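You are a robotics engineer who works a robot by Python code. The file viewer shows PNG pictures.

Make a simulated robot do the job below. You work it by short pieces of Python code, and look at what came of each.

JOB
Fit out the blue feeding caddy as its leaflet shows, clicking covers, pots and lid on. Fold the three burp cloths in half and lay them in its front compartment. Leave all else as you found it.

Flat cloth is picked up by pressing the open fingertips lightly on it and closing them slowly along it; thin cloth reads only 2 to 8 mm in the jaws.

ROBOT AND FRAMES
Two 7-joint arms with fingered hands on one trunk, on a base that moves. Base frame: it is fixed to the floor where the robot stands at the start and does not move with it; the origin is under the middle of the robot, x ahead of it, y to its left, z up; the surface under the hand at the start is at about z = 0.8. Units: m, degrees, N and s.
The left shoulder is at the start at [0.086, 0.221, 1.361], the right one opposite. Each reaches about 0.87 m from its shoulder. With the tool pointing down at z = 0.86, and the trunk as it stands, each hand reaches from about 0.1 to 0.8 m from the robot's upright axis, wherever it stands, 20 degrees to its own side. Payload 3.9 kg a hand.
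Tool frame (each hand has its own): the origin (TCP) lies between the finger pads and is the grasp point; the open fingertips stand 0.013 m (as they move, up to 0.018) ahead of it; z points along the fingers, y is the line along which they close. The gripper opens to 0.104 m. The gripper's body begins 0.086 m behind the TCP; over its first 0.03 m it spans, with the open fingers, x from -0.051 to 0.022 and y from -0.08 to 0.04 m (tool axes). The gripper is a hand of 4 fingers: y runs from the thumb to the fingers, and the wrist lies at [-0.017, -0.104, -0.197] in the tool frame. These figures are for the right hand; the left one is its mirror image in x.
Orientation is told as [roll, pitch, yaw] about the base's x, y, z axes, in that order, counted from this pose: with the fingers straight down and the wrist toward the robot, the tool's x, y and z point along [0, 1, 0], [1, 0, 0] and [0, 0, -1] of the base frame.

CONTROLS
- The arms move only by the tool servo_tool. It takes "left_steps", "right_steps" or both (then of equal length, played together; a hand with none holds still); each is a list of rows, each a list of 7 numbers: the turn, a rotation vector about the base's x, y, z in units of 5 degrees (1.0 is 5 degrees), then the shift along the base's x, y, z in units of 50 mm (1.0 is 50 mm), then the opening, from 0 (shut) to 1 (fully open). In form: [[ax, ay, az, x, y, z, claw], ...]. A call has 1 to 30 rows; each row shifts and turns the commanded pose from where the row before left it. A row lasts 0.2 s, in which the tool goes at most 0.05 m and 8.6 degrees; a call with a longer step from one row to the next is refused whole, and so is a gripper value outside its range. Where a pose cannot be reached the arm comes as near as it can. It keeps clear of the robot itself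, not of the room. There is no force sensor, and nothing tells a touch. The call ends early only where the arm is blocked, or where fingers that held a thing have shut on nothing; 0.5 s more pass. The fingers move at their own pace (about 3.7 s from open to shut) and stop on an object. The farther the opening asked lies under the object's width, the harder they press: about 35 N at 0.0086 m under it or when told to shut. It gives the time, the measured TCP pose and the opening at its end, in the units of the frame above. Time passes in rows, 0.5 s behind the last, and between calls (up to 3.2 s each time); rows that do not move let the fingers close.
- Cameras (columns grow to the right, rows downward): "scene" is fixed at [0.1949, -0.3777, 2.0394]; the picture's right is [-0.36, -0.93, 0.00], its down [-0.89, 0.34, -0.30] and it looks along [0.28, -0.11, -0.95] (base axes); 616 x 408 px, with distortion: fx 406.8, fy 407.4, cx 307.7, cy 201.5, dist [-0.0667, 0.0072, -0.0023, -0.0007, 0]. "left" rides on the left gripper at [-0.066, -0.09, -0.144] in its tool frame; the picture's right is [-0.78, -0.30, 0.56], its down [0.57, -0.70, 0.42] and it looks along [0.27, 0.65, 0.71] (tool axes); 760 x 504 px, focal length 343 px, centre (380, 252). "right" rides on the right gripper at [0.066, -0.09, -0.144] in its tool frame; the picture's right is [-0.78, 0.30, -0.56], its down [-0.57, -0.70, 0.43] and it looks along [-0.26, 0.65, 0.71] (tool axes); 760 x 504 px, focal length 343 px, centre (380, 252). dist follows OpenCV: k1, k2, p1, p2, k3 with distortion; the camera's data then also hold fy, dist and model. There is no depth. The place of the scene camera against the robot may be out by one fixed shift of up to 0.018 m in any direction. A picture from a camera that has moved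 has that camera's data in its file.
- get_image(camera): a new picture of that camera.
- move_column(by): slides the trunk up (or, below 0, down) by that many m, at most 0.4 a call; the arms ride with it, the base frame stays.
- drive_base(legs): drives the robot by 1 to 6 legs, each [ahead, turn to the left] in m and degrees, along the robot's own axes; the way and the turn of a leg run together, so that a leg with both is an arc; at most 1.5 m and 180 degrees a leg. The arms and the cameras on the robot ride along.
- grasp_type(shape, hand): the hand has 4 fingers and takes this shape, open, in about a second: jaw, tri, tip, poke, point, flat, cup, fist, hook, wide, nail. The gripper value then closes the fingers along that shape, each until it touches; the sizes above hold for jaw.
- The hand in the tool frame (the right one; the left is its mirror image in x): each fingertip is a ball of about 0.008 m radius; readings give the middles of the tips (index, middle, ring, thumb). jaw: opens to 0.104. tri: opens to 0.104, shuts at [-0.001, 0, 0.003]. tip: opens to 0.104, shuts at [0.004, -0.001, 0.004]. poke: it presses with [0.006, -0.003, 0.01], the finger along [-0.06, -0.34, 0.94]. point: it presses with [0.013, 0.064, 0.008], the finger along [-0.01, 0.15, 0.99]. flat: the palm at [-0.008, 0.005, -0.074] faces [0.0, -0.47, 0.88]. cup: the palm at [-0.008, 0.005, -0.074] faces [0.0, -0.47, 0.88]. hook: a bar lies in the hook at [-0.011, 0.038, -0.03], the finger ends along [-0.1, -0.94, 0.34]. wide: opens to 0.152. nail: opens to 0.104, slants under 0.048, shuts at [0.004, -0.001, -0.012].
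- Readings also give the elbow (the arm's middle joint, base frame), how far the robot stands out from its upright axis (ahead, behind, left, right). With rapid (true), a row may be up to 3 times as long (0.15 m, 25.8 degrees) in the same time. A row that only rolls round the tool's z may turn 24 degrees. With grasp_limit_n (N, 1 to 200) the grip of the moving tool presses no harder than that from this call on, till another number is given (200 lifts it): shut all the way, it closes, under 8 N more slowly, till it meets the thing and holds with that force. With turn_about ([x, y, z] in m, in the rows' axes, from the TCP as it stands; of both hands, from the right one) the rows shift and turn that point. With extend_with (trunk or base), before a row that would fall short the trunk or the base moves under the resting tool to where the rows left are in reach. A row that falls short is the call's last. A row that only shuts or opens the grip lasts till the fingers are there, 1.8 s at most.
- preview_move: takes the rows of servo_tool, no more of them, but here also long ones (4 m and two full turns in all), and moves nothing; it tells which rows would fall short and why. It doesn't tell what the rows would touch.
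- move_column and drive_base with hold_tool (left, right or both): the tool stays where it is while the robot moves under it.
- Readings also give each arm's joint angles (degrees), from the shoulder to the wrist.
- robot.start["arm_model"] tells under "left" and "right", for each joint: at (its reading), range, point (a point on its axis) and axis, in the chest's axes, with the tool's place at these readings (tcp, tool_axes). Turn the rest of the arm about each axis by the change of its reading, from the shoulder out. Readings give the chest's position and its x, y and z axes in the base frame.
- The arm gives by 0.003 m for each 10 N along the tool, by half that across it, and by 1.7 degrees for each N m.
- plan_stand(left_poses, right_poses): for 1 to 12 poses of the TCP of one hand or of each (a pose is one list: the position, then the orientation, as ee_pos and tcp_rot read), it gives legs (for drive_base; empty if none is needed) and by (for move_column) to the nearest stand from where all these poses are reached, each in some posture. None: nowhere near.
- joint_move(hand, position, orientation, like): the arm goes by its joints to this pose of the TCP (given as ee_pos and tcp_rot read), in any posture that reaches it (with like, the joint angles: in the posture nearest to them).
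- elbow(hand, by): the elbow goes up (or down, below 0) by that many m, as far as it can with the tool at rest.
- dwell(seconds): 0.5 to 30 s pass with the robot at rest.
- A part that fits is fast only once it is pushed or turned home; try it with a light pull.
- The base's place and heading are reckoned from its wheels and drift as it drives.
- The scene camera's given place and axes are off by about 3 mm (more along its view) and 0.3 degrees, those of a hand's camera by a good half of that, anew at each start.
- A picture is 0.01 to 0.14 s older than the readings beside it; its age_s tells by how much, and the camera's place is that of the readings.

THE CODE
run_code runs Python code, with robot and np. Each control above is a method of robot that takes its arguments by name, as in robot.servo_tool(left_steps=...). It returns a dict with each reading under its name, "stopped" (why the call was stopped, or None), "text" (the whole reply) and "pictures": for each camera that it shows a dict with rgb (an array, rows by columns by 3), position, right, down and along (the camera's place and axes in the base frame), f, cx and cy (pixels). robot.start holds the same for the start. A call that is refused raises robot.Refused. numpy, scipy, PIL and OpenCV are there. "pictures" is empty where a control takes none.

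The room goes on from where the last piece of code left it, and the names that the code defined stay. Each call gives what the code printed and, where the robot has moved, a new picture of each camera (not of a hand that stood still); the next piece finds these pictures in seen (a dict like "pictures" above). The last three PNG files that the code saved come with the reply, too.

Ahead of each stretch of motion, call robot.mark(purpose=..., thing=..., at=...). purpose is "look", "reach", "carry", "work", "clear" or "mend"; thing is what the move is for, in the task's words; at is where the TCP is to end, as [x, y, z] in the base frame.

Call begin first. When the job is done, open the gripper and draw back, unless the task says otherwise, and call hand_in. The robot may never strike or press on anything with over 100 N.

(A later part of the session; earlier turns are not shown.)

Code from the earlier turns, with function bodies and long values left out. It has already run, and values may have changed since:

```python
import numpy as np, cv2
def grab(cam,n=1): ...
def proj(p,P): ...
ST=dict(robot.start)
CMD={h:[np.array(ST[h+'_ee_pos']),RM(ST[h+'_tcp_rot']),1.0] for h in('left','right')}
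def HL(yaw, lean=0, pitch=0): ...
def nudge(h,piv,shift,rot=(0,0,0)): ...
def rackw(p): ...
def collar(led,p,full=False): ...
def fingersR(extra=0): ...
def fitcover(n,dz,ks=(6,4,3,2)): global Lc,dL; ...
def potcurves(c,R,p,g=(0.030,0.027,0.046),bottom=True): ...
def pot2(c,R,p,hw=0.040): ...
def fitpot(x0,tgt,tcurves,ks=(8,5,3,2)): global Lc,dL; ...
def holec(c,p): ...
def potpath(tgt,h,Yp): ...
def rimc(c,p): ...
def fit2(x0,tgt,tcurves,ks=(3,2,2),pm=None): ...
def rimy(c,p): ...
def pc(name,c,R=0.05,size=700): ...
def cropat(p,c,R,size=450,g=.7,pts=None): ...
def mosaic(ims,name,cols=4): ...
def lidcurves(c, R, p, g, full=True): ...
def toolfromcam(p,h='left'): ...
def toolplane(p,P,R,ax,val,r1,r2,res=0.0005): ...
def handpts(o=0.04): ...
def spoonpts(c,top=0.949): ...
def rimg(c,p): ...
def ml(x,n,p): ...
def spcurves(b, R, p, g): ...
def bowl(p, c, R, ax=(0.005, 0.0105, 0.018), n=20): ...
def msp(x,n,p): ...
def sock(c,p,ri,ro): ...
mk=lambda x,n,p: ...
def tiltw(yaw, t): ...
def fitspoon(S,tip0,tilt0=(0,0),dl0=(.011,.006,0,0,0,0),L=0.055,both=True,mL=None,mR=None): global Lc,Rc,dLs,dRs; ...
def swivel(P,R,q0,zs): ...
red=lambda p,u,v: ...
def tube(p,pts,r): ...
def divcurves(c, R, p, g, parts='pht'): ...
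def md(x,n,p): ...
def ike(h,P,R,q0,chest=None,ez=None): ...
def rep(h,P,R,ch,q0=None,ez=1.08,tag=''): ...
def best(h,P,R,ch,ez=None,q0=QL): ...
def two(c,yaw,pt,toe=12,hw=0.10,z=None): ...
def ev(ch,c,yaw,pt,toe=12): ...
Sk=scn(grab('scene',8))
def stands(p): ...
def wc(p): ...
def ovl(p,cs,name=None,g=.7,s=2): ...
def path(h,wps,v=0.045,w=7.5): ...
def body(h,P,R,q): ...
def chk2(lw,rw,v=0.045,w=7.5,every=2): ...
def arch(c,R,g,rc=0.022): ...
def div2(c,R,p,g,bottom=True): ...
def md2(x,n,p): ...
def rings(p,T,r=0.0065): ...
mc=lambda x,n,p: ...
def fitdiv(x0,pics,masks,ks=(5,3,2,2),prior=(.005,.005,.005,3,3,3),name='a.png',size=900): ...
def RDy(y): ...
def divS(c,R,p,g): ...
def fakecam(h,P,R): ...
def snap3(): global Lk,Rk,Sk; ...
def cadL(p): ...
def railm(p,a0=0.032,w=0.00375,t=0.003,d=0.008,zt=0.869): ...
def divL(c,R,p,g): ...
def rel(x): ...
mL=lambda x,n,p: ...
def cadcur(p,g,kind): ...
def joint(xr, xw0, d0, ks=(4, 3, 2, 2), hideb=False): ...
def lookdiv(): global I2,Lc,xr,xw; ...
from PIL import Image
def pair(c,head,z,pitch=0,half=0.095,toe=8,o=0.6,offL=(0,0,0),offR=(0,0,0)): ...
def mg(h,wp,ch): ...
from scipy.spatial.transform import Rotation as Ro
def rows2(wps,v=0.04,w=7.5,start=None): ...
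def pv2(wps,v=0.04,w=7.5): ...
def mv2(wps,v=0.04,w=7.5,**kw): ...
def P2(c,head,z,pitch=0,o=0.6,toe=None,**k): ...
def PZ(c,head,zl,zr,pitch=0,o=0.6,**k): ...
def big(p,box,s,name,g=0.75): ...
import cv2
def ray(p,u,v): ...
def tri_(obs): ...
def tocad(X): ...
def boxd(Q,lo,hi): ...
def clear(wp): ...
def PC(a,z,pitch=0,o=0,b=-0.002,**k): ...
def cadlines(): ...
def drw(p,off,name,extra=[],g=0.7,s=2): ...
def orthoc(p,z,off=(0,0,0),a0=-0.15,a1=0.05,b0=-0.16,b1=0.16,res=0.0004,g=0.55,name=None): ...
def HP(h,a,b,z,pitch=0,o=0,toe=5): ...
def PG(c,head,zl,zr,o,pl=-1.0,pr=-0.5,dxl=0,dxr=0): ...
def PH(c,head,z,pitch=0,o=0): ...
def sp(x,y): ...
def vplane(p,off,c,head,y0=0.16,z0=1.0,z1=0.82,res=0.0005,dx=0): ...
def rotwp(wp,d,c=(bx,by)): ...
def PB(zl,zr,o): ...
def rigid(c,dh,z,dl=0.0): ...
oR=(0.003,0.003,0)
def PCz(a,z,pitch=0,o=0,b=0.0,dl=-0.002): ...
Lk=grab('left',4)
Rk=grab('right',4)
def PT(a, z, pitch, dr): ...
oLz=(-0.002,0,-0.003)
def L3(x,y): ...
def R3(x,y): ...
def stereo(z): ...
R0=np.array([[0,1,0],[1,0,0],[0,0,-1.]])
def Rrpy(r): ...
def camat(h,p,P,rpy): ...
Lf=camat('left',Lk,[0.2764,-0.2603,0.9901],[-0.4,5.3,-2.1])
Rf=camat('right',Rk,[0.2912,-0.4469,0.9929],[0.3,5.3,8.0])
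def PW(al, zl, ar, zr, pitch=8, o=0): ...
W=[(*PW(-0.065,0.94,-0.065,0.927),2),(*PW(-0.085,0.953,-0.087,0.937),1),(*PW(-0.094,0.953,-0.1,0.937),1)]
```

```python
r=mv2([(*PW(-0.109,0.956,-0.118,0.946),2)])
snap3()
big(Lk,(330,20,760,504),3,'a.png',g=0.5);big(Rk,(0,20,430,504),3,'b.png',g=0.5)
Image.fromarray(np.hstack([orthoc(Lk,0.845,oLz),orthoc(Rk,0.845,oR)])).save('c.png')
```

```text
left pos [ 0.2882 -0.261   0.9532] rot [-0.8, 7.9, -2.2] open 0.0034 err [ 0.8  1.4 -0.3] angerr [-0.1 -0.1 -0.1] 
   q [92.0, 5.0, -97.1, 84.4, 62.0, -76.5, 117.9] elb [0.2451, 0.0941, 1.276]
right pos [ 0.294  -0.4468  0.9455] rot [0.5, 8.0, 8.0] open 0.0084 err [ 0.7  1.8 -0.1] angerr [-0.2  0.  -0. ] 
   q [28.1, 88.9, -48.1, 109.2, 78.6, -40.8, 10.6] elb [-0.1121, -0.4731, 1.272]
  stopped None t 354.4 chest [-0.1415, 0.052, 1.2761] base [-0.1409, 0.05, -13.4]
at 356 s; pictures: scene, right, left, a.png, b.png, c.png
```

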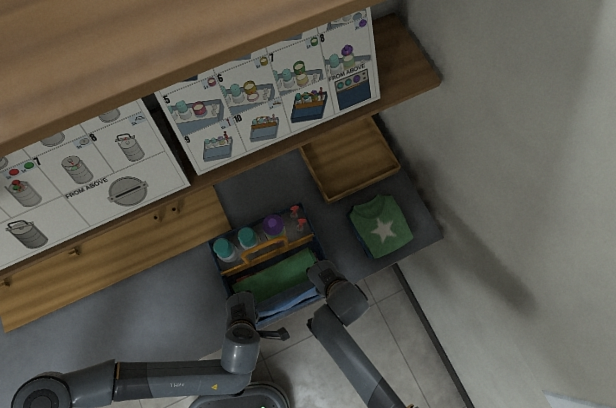

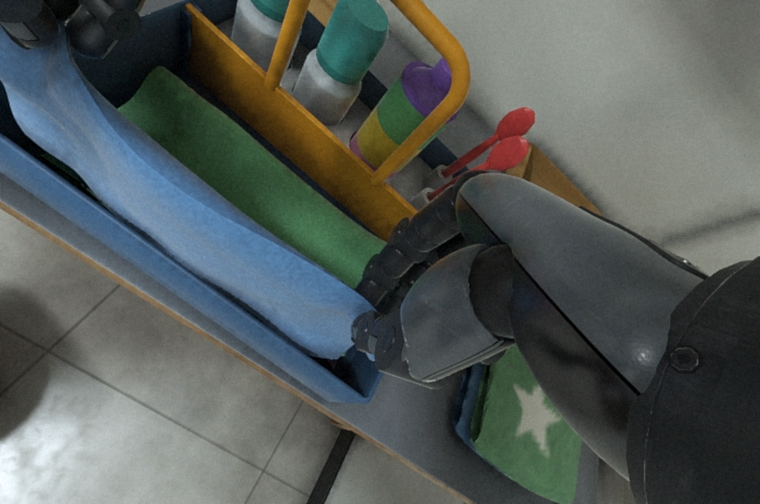

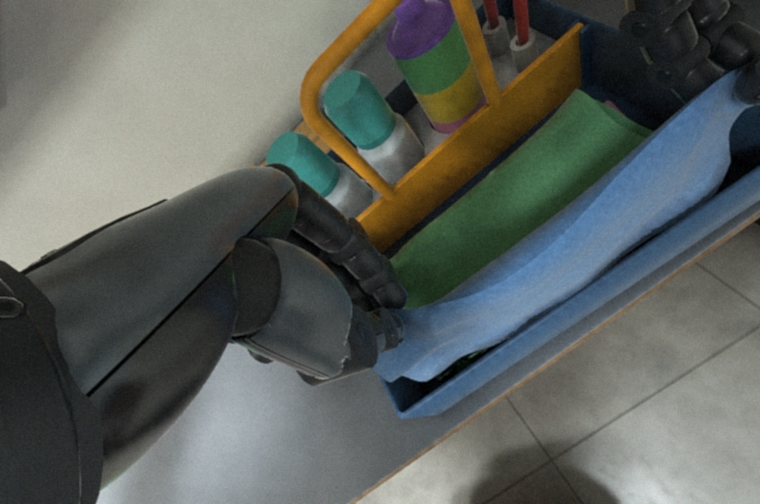

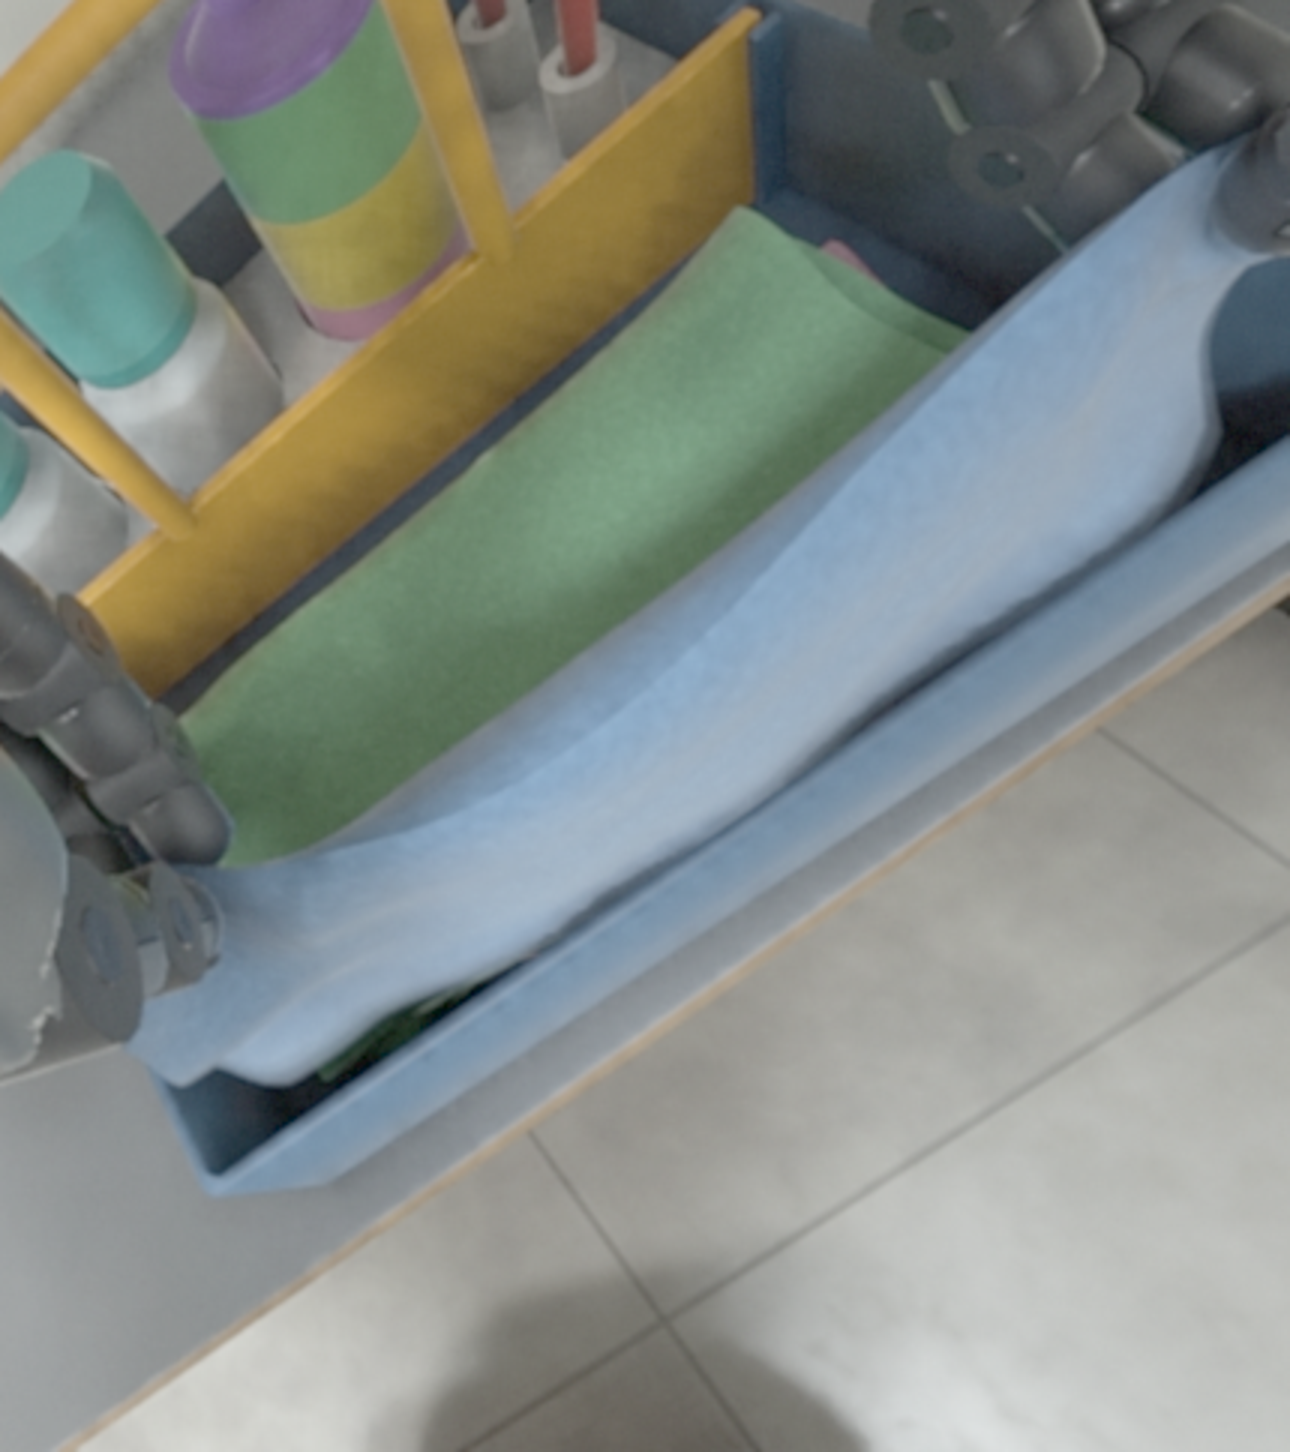

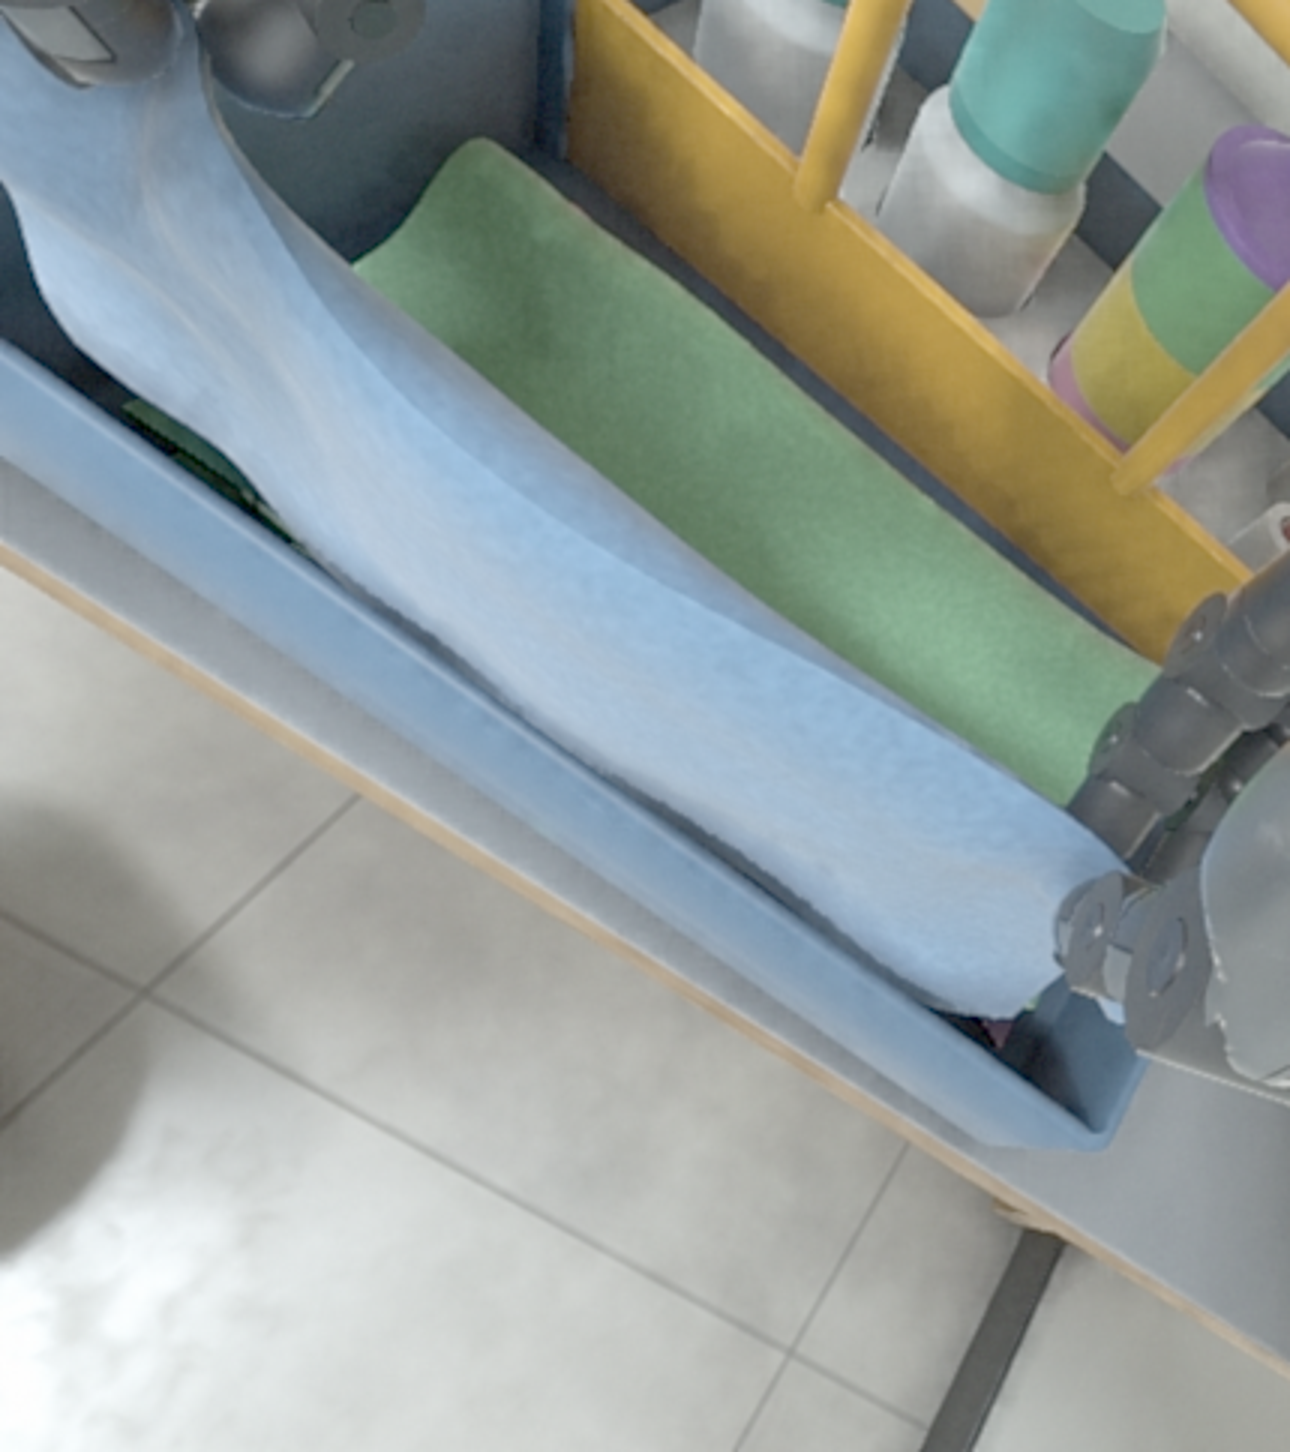

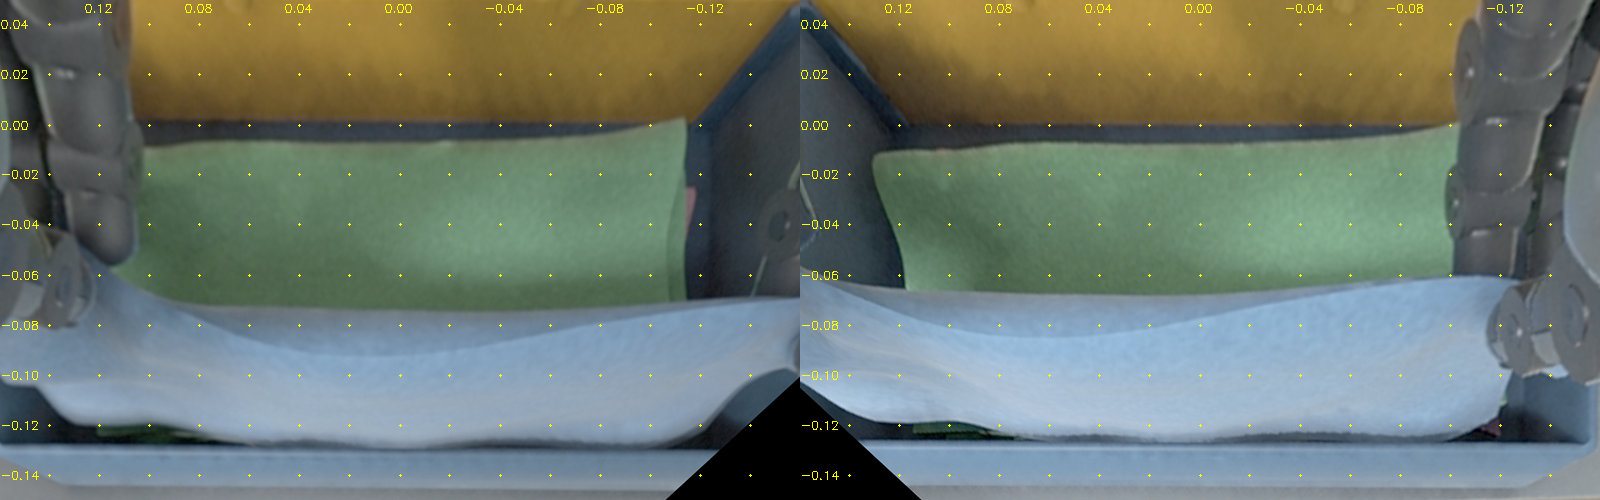

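```python
W=[(*PW(-0.106,0.949,-0.114,0.939),1),(*PW(-0.088,0.941,-0.094,0.933),2),(*PW(-0.068,0.927,-0.072,0.92),2),(*PW(-0.056,0.911,-0.058,0.906),1)]
robot.mark(purpose='carry',thing='blue burp cloth',at=list(map(float,PW(-0.037,0.87,-0.037,0.872)[1][0])))
r=mv2(W)
snap3()
big(Lk,(330,20,760,504),3,'a.png',g=0.5);big(Rk,(0,20,430,504),3,'b.png',g=0.5)
Image.fromarray(np.hstack([orthoc(Lk,0.84,oLz),orthoc(Rk,0.84,oR)])).save('c.png')
```

```text
left pos [ 0.341  -0.2582  0.9089] rot [-0.8, 7.9, -2.2] open 0.0034 err [0.6 1.4 0.4] angerr [-0.1 -0.1 -0.1] 
   q [87.7, 2.4, -101.2, 72.1, 61.0, -68.8, 111.3] elb [0.239, 0.0901, 1.2479]
right pos [ 0.3535 -0.4439  0.9062] rot [0.5, 8.0, 7.9] open 0.0084 err [0.2 1.6 0.6] angerr [-0.2  0.  -0.1] 
   q [34.9, 73.3, -51.5, 94.2, 74.0, -44.8, 7.4] elb [-0.0569, -0.4599, 1.214]
  stopped None t 357.9 chest [-0.142, 0.0523, 1.2751] base [-0.1409, 0.05, -13.4]
at 358 s; pictures: scene, right, left, a.png, b.png, c.png
```

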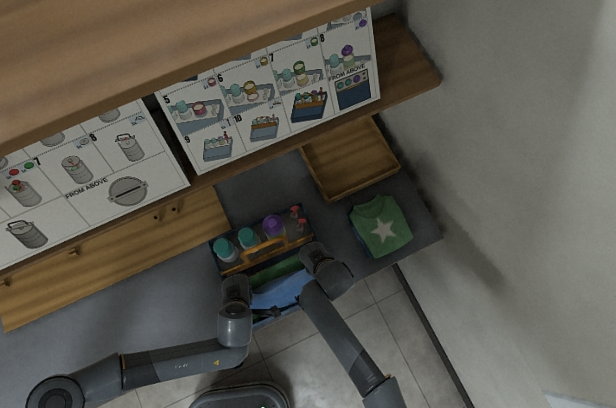

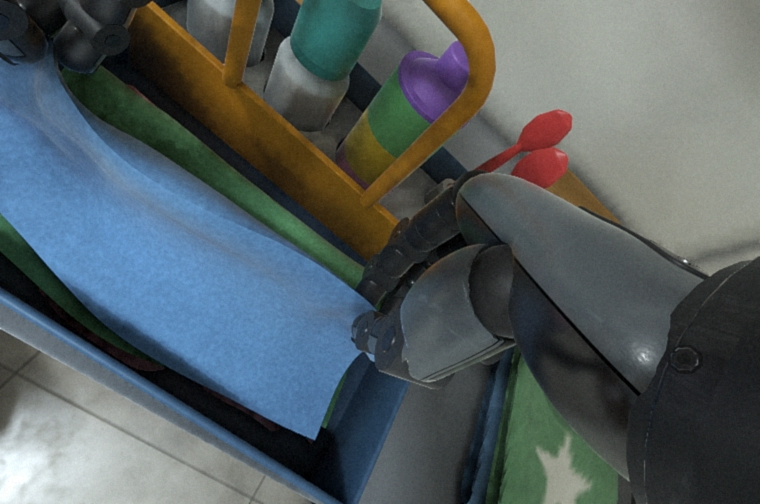

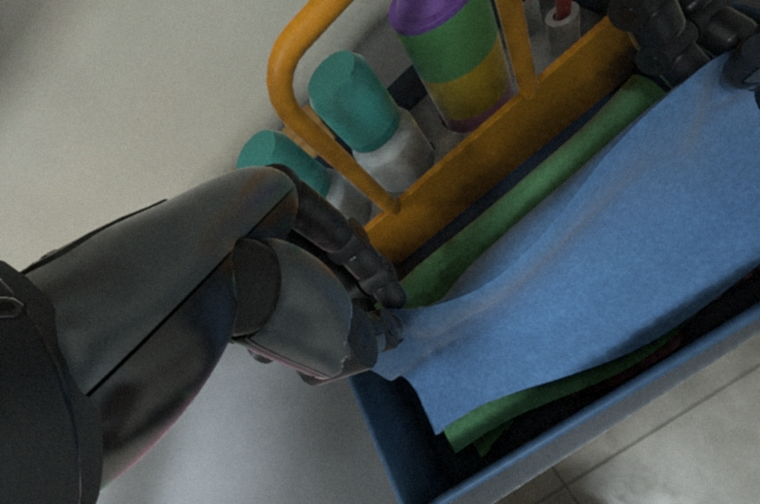

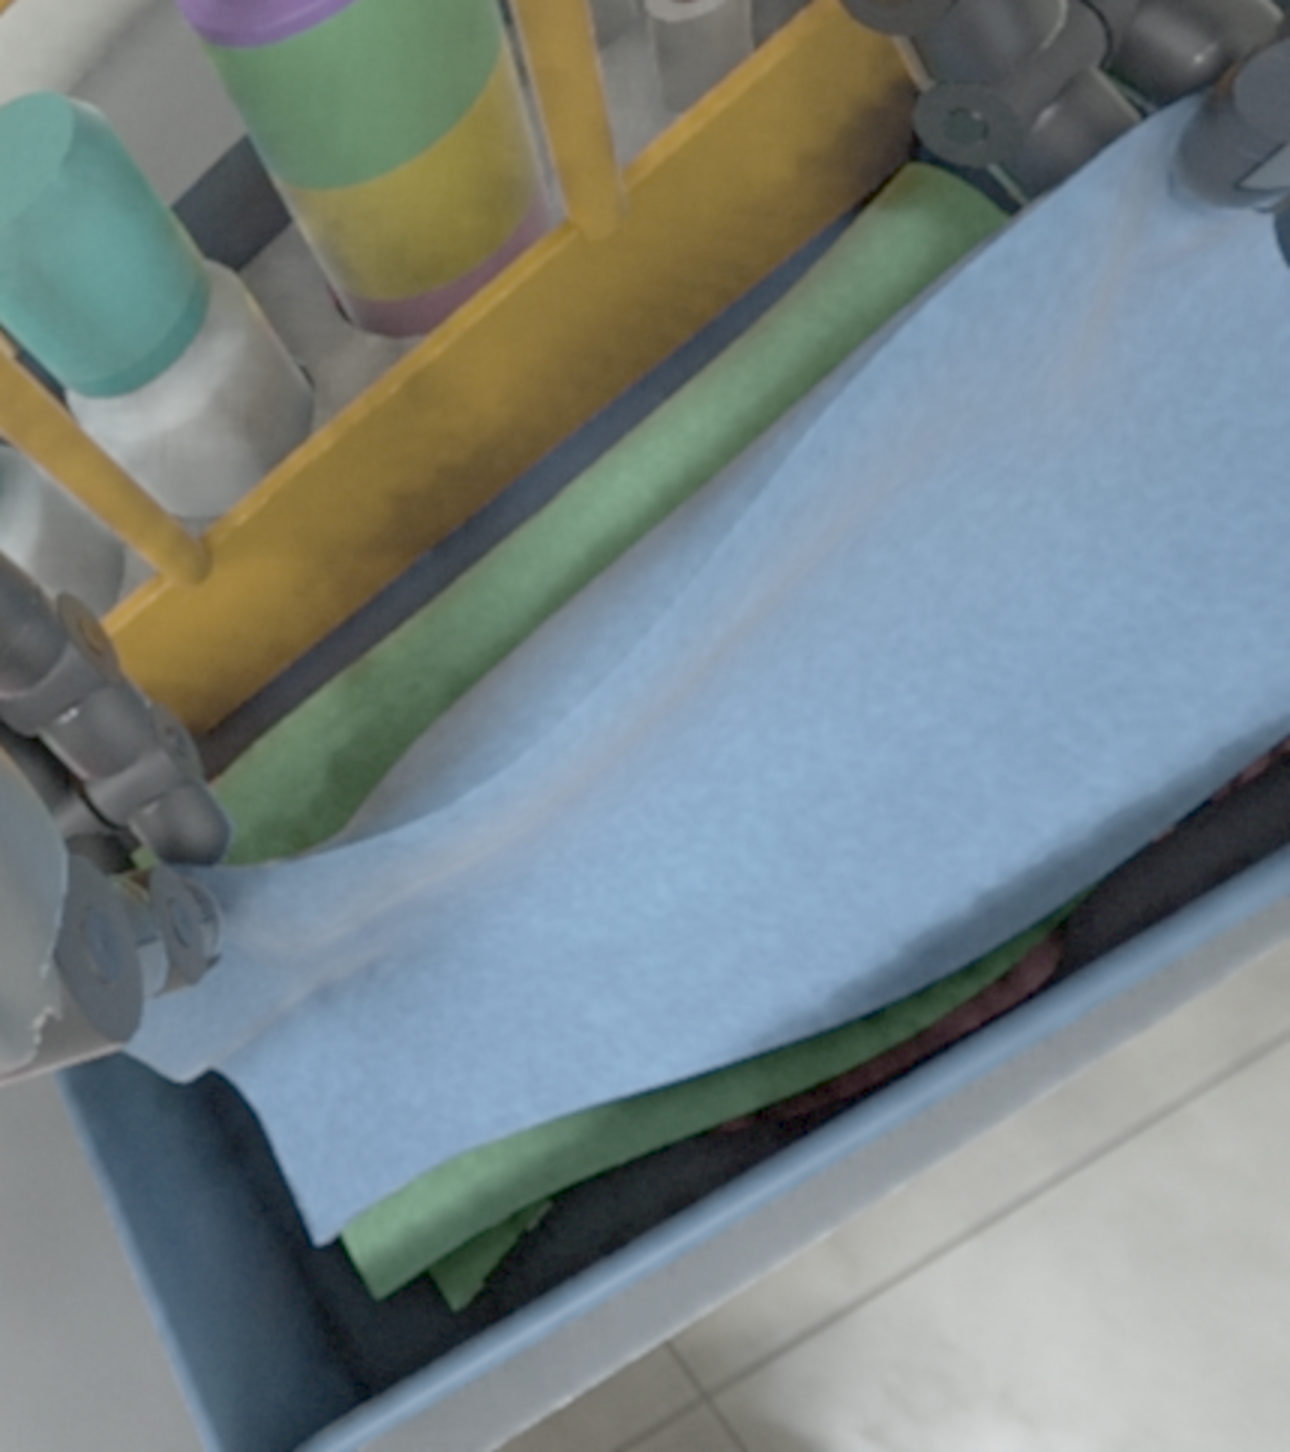

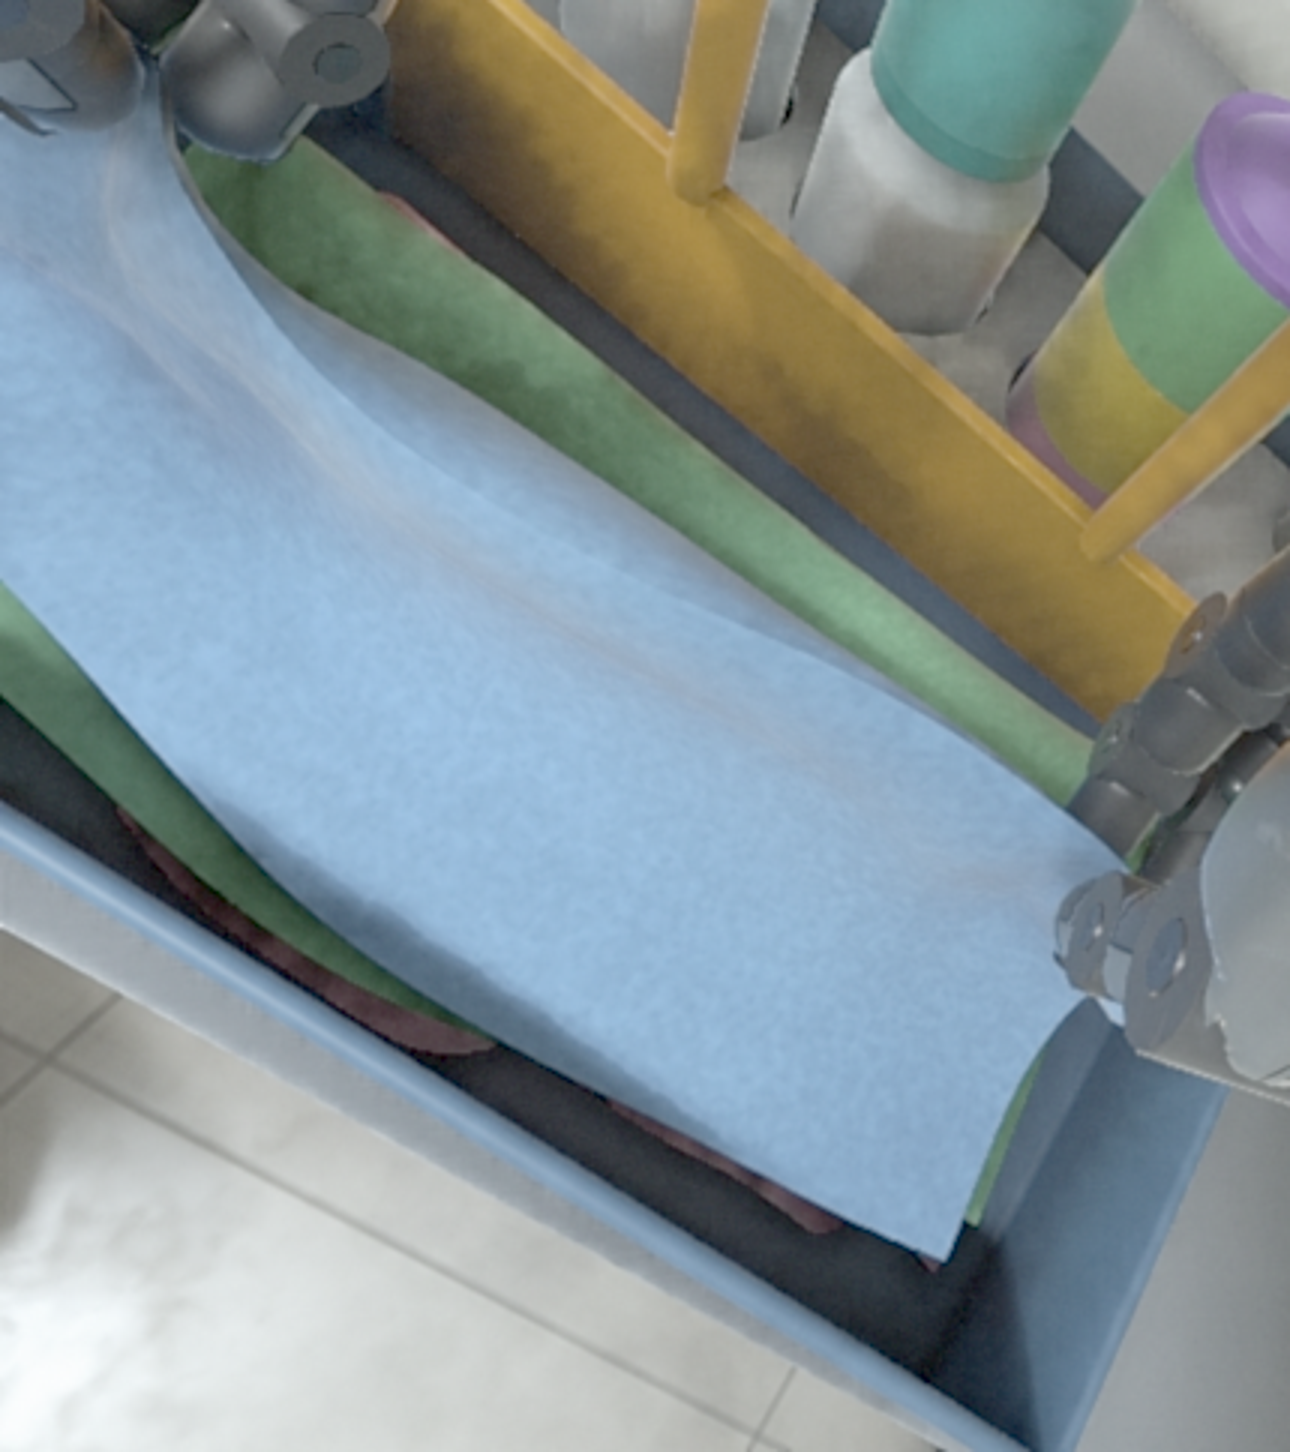

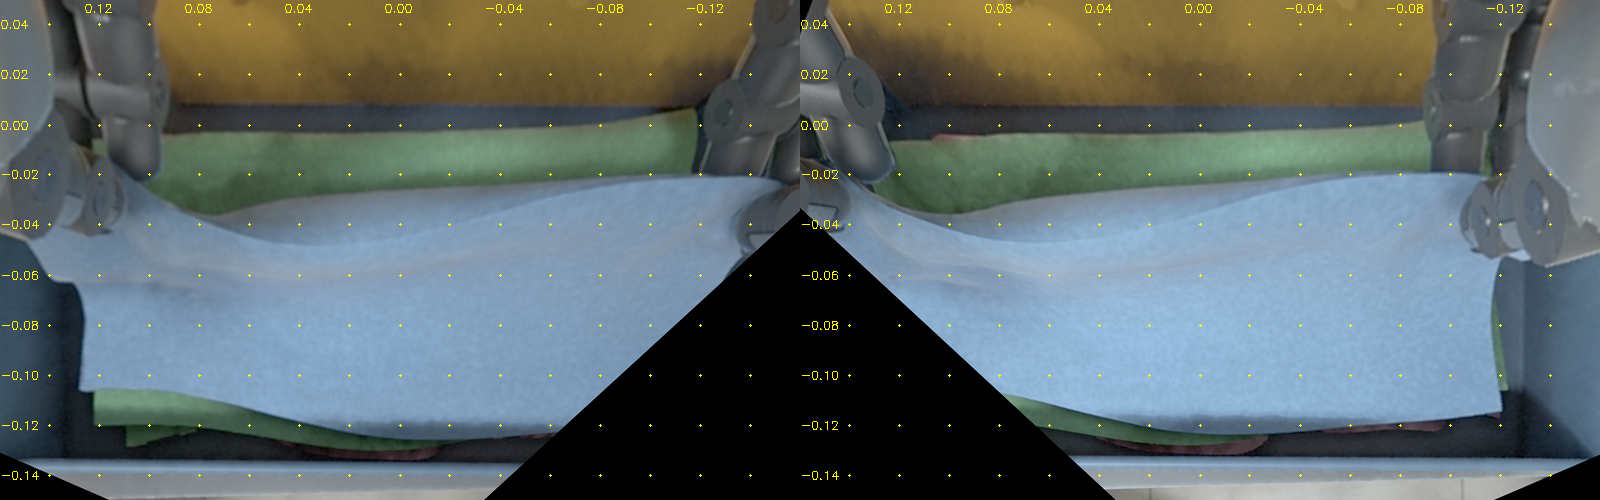

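```python
W=[(*PW(-0.041,0.889,-0.045,0.888),2),(*PW(-0.032,0.87,-0.037,0.872),2)]
for w in W: print(clear(w))
r=mv2(W)
robot.mark(purpose='clear',thing='blue burp cloth',at=list(map(float,PW(-0.04,0.915,-0.04,0.915,4)[1][0])))
W=[(*PW(-0.033,0.87,-0.037,0.872,8,0.12),1),(*PW(-0.035,0.871,-0.037,0.873,8,0.28),3),(*PW(-0.035,0.877,-0.036,0.879,8,0.32),1),(*PW(-0.04,0.915,-0.04,0.915,4,0.36),2)]
for w in W: print(clear(w))
r=mv2(W)
snap3()
Image.fromarray(np.hstack([orthoc(Lk,0.842,oLz),orthoc(Rk,0.842,oR)])).save('c.png')
```

```text
l: postL 16 wL 33 div 37 | r: postR 20 wR 33 spoons 36
l: postL 8 div 17 wL 21 | r: postR 13 div 24 wR 24
left pos [ 0.3658 -0.2565  0.867 ] rot [-0.9, 7.9, -2.2] open 0.0034 err [ 1.5  1.9 -0.5] angerr [-0.2 -0.1 -0.1] 
   q [82.8, -1.8, -103.9, 61.2, 59.7, -63.7, 107.3] elb [0.2269, 0.0819, 1.2179]
right pos [ 0.3751 -0.4423  0.872 ] rot [0.5, 8.0, 8.0] open 0.0084 err [0.9 2.1 0.4] angerr [-0.2  0.  -0. ] 
   q [36.7, 66.0, -53.4, 85.7, 72.3, -43.7, 4.8] elb [-0.0322, -0.4468, 1.1888]
  stopped None t 359.4 chest [-0.1413, 0.0521, 1.275] base [-0.1409, 0.05, -13.4]
l: postL 9 div 16 wL 21 | r: postR 13 div 22 wR 24
l: postL 11 div 14 wL 22 | r: postR 13 div 18 wR 25
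l: postL 10 div 17 wL 27 | r: postR 12 div 21 spoons 27
l: postL 15 bottles 38 div 45 | r: postR 16 spoons 34 pots 39
left pos [ 0.3571 -0.2574  0.9119] rot [-0.4, 4.1, -2.1] open 0.0361 err [ 0.8  1.4 -0.6] angerr [-0.   0.1 -0.1] 
   q [87.1, 2.1, -101.7, 70.9, 57.0, -69.7, 112.0] elb [0.2392, 0.0901, 1.2461]
right pos [ 0.371  -0.4432  0.9149] rot [0.5, 4.3, 7.9] open 0.0372 err [-0.2  1.3  0.3] angerr [ 0.1  0.3 -0.1] 
   q [35.1, 72.7, -51.0, 93.5, 73.4, -41.6, 7.4] elb [-0.0549, -0.459, 1.2139]
  stopped None t 362.6 chest [-0.1412, 0.052, 1.2764] base [-0.1409, 0.05, -13.4]
at 363 s; pictures: scene, right, left, c.png
```

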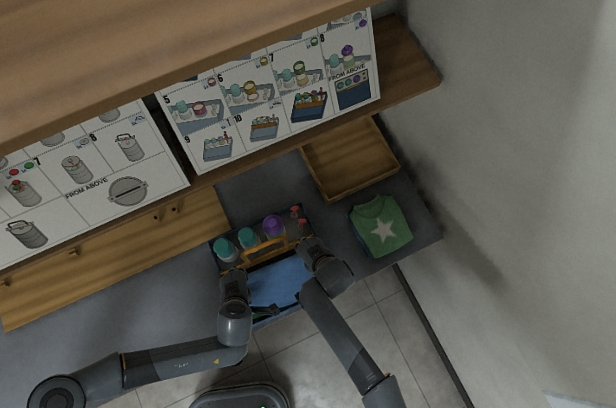

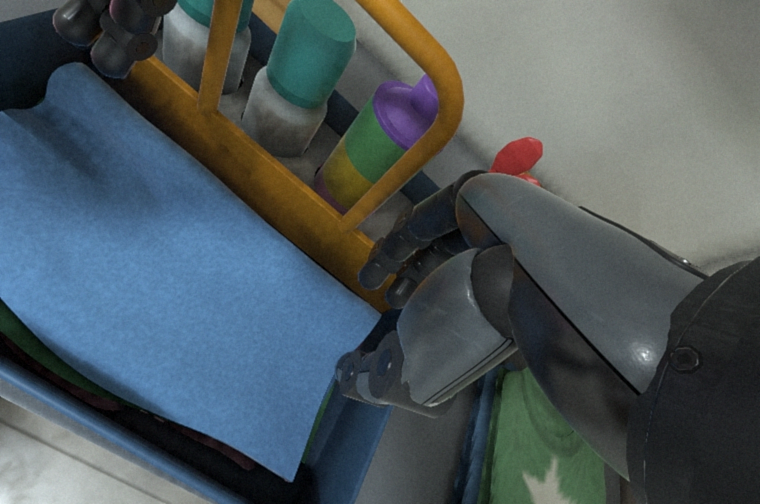

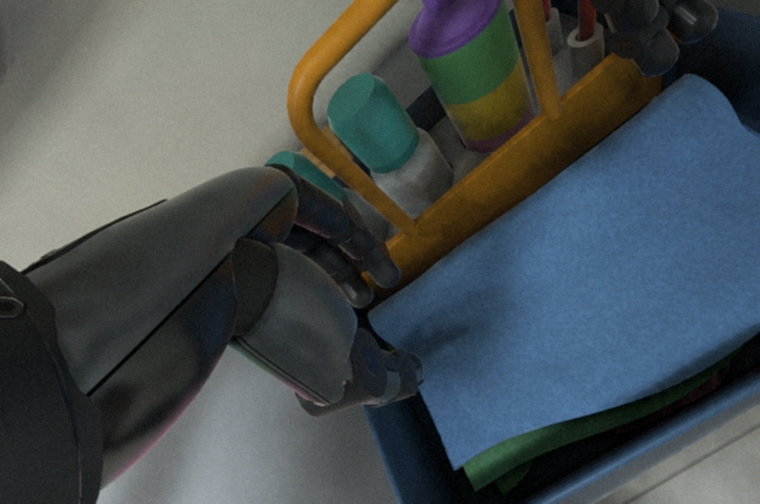

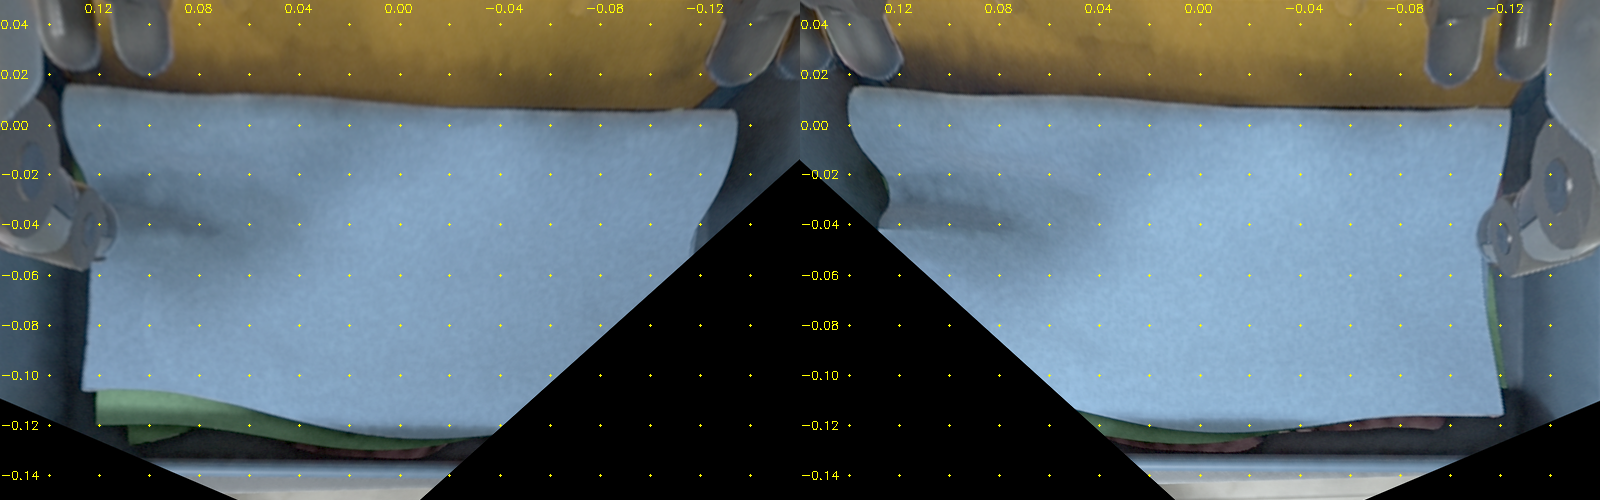

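```python
Lk=grab('left',4);Rk=grab('right',4)
big(Lk,(640,50,760,170),8,'a.png',g=0.55);big(Rk,(300,280,420,400),8,'b.png',g=0.55)
# texture stereo over the cloth
def hp_(im):
    g=im.astype(np.float32).mean(2);return cv2.GaussianBlur(g,(0,0),1.2)-cv2.GaussianBlur(g,(0,0),6)
def oc(p,z,off,a0,a1,b0,b1,res=0.0004):
    A=np.arange(a1,a0,-res);B=np.arange(b1,b0,-res);bb,aa=np.meshgrid(B,A);c,s=np.cos(np.radians(3.0)),np.sin(np.radians(3.0))
    X=np.stack([0.4045+c*aa-s*bb+off[0],-0.3505+s*aa+c*bb+off[1],np.full_like(aa,z+off[2])],-1)
    uv=np.array(proj(p,X.reshape(-1,3))).reshape(*aa.shape,2).astype(np.float32)
    return cv2.remap(p['rgb'].astype(np.float32),uv[...,0],uv[...,1],cv2.INTER_CUBIC)
for a in (-0.01,-0.04,-0.07,-0.1):
    row=[]
    for b in (0.08,0.04,0.0,-0.04,-0.08):
        bst=(-1,0)
        for z in np.arange(0.81,0.89,0.002):
            A=hp_(oc(Lk,z,oLz,a-0.016,a+0.016,b-0.02,b+0.02));B=hp_(oc(Rk,z,oR,a-0.016,a+0.016,b-0.02,b+0.02))
            s=cv2.matchTemplate(B[6:-6,12:-12],A[14:-14,12:-12],cv2.TM_CCOEFF_NORMED).max()
            if s>bst[0]: bst=(s,z)
        row.append('%.3f(%.2f)'%(bst[1],bst[0]))
    print(a,row)
```

```text
-0.01 ['0.864(0.92)', '0.864(0.90)', '0.858(0.93)', '0.856(0.95)', '0.864(0.95)']
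-0.04 ['0.840(0.57)', '0.840(0.72)', '0.842(0.80)', '0.844(0.79)', '0.850(0.58)']
-0.07 ['0.836(0.27)', '0.838(0.89)', '0.840(0.90)', '0.842(0.84)', '0.870(0.22)']
-0.1 ['0.888(0.07)', '0.840(0.70)', '0.842(0.85)', '0.810(0.15)', '0.866(0.14)']
at 363 s; pictures: a.png, b.png
```

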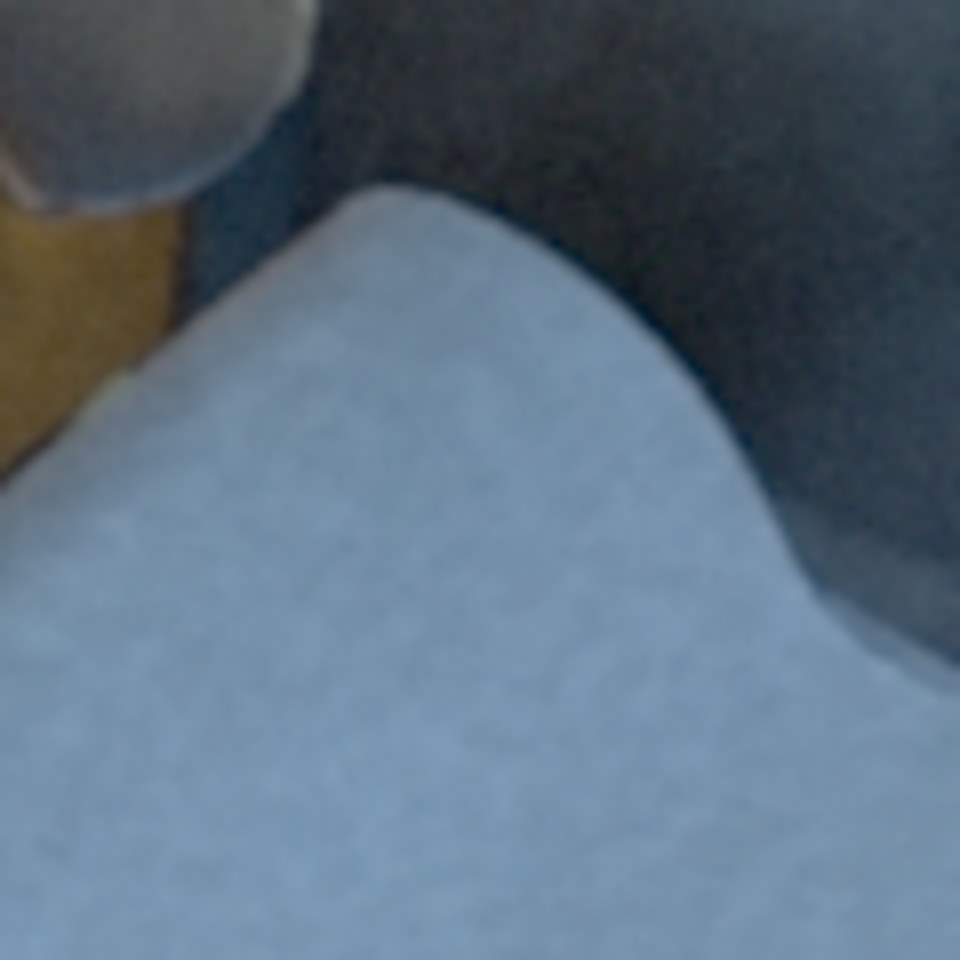

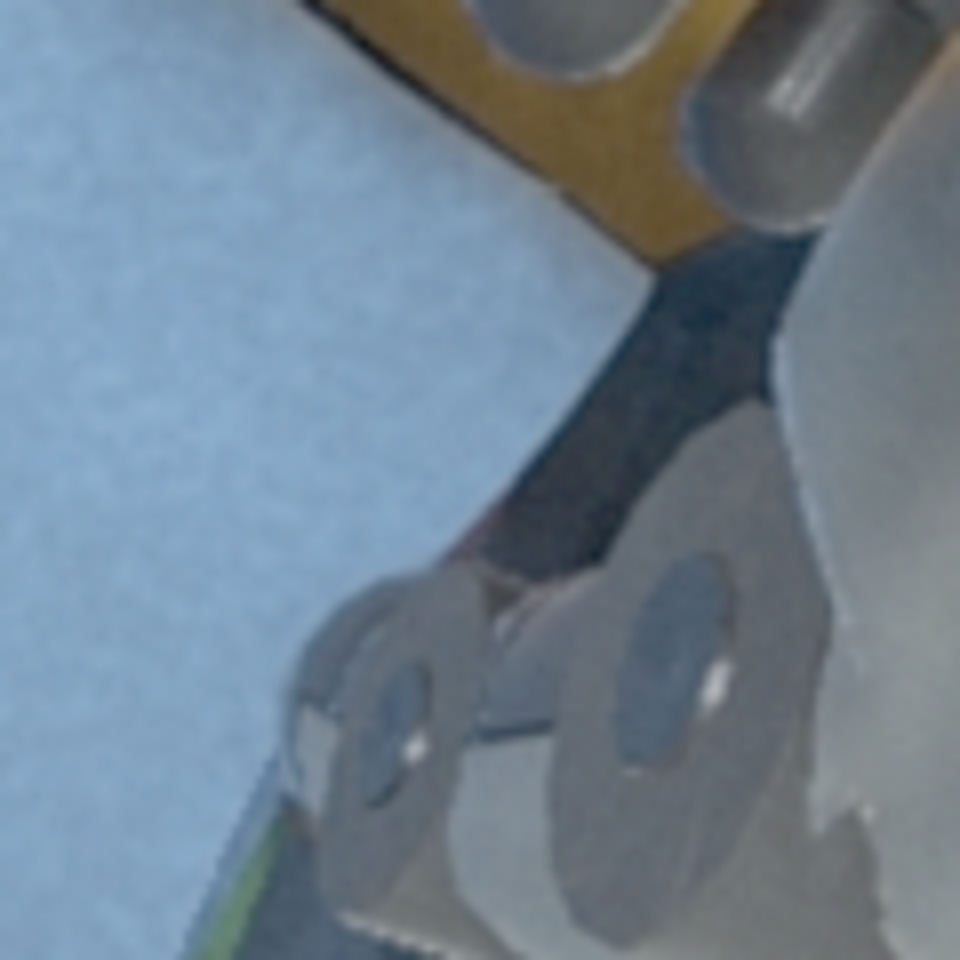

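```python
W=[(*PW(-0.07,0.965,-0.07,0.965,0,0.45),2),((np.array([0.30,-0.15,1.0]),HL(-10,0,-6),0.7),(np.array([0.27,-0.48,1.0]),HL(2,0,-6),0.7),3),((np.array([0.28,0.02,1.0]),HL(-18,0,-10),1.0),(np.array([0.2,-0.54,1.0]),HL(-8,0,-10),1.0),5)]
print(clear(W[0]));pv2(W);chk2([w[0] for w in W],[w[1] for w in W],every=2)
```

```text
l: postL 42 bottles 79 front 85 | r: postR 42 spoons 63 pots 75
10 rows
every row is in reach
left fingertips at the last pose, as now bent (base frame): [[0.303, 0.005, 1.0], [0.309, 0.024, 1.0], [0.274, 0.055, 1.051], [0.256, 0.029, 0.992]]
right fingertips at the last pose, as now bent (base frame): [[0.228, -0.533, 1.001], [0.225, -0.553, 1.001], [0.18, -0.566, 1.052], [0.175, -0.535, 0.993]]
0 L [ 0.34 -0.26  0.94] e0.000 m26 sh0.226 | R [ 0.36 -0.45  0.94] e0.000 m44 sh0.263 | gap 0.021
2 L [ 0.32 -0.22  0.98] e0.000 m35 sh0.201 | R [ 0.31 -0.46  0.98] e0.000 m31 sh0.324 | gap 0.075
4 L [ 0.3  -0.15  1.  ] e0.000 m26 sh0.177 | R [ 0.25 -0.5   1.  ] e0.003 m25 sh0.398 | gap 0.189
6 L [ 0.29 -0.07  1.  ] e0.000 m 9 sh0.170 | R [ 0.2  -0.54  1.  ] e0.003 m24 sh0.455 | gap 0.313
8 L [0.28 0.02 1.  ] e0.003 m 0 sh0.292 | R [ 0.2  -0.54  1.  ] e0.003 m24 sh0.455 | gap 0.404
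[ 30.  54. -70. 144.  -2. -89.  83.] [  80.  121. -123.  118.   38.   -1.   53.]
at 363 s; pictures: scene
```

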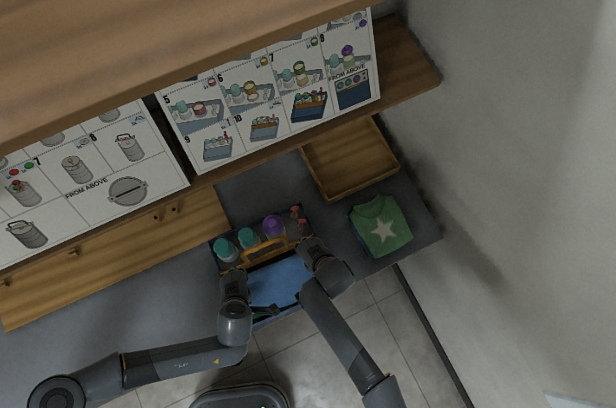

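```python
W=[(*PW(-0.07,0.965,-0.07,0.965,3,0.45),2),((np.array([0.315,-0.17,1.0]),HL(-8,0,0),0.7),(np.array([0.28,-0.49,1.005]),HL(10,0,3),0.7),3),((np.array([0.31,-0.05,1.0]),HL(-12,0,0),1.0),(np.array([0.22,-0.54,1.02]),HL(12,0,3),1.0),5)]
pv2(W);chk2([w[0] for w in W],[w[1] for w in W],every=3)
robot.mark(purpose='clear',thing='feeding caddy',at=[0.22,-0.54,1.02])
r=mv2(W)
snap3()
big(Sk,(190,180,360,345),7,'c.png',g=0.6)
orthoc(Sk,0.845,name='b.png',a1=0.16)
```

```text
10 rows
every row is in reach
left fingertips at the last pose, as now bent (base frame): [[0.334, -0.063, 0.995], [0.338, -0.043, 0.995], [0.31, -0.018, 1.053], [0.284, -0.043, 0.996]]
right fingertips at the last pose, as now bent (base frame): [[0.244, -0.524, 1.015], [0.248, -0.544, 1.015], [0.223, -0.569, 1.075], [0.194, -0.544, 1.019]]
0 L [ 0.34 -0.26  0.94] e0.000 m27 sh0.225 | R [ 0.36 -0.45  0.94] e0.000 m45 sh0.257 | gap 0.021
3 L [ 0.32 -0.2   0.99] e0.000 m36 sh0.189 | R [ 0.28 -0.49  1.  ] e0.000 m35 sh0.328 | gap 0.138
6 L [ 0.31 -0.09  1.  ] e0.000 m18 sh0.169 | R [ 0.22 -0.54  1.02] e0.000 m35 sh0.371 | gap 0.315
7 L [ 0.31 -0.05  1.  ] e0.000 m11 sh0.172 | R [ 0.22 -0.54  1.02] e0.000 m35 sh0.371 | gap 0.356
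[  92.   49. -106.  133.   40.  -75.  119.] [ 23. 112. -45. 106. 125. -34. -31.]
left pos [ 0.3114 -0.0488  0.9992] rot [-0.1, -0.1, -12.2] open 0.0958 err [ 1.4  1.2 -0.8] angerr [-0.1 -0.1 -0.2] 
   q [92.6, 49.7, -107.2, 132.9, 39.3, -74.1, 118.8] elb [0.277, 0.304, 1.3381]
right pos [ 0.2206 -0.5387  1.0201] rot [0.0, 2.8, 12.0] open 0.0941 err [0.6 1.3 0.1] angerr [ 0.  -0.2  0. ] 
   q [20.0, 112.0, -41.3, 106.1, 125.9, -34.0, -31.6] elb [-0.162, -0.4521, 1.3749]
  stopped None t 365.2 chest [-0.1412, 0.0516, 1.2761] base [-0.1409, 0.05, -13.4]
at 372 s; pictures: scene, right, left, c.png, b.png
```

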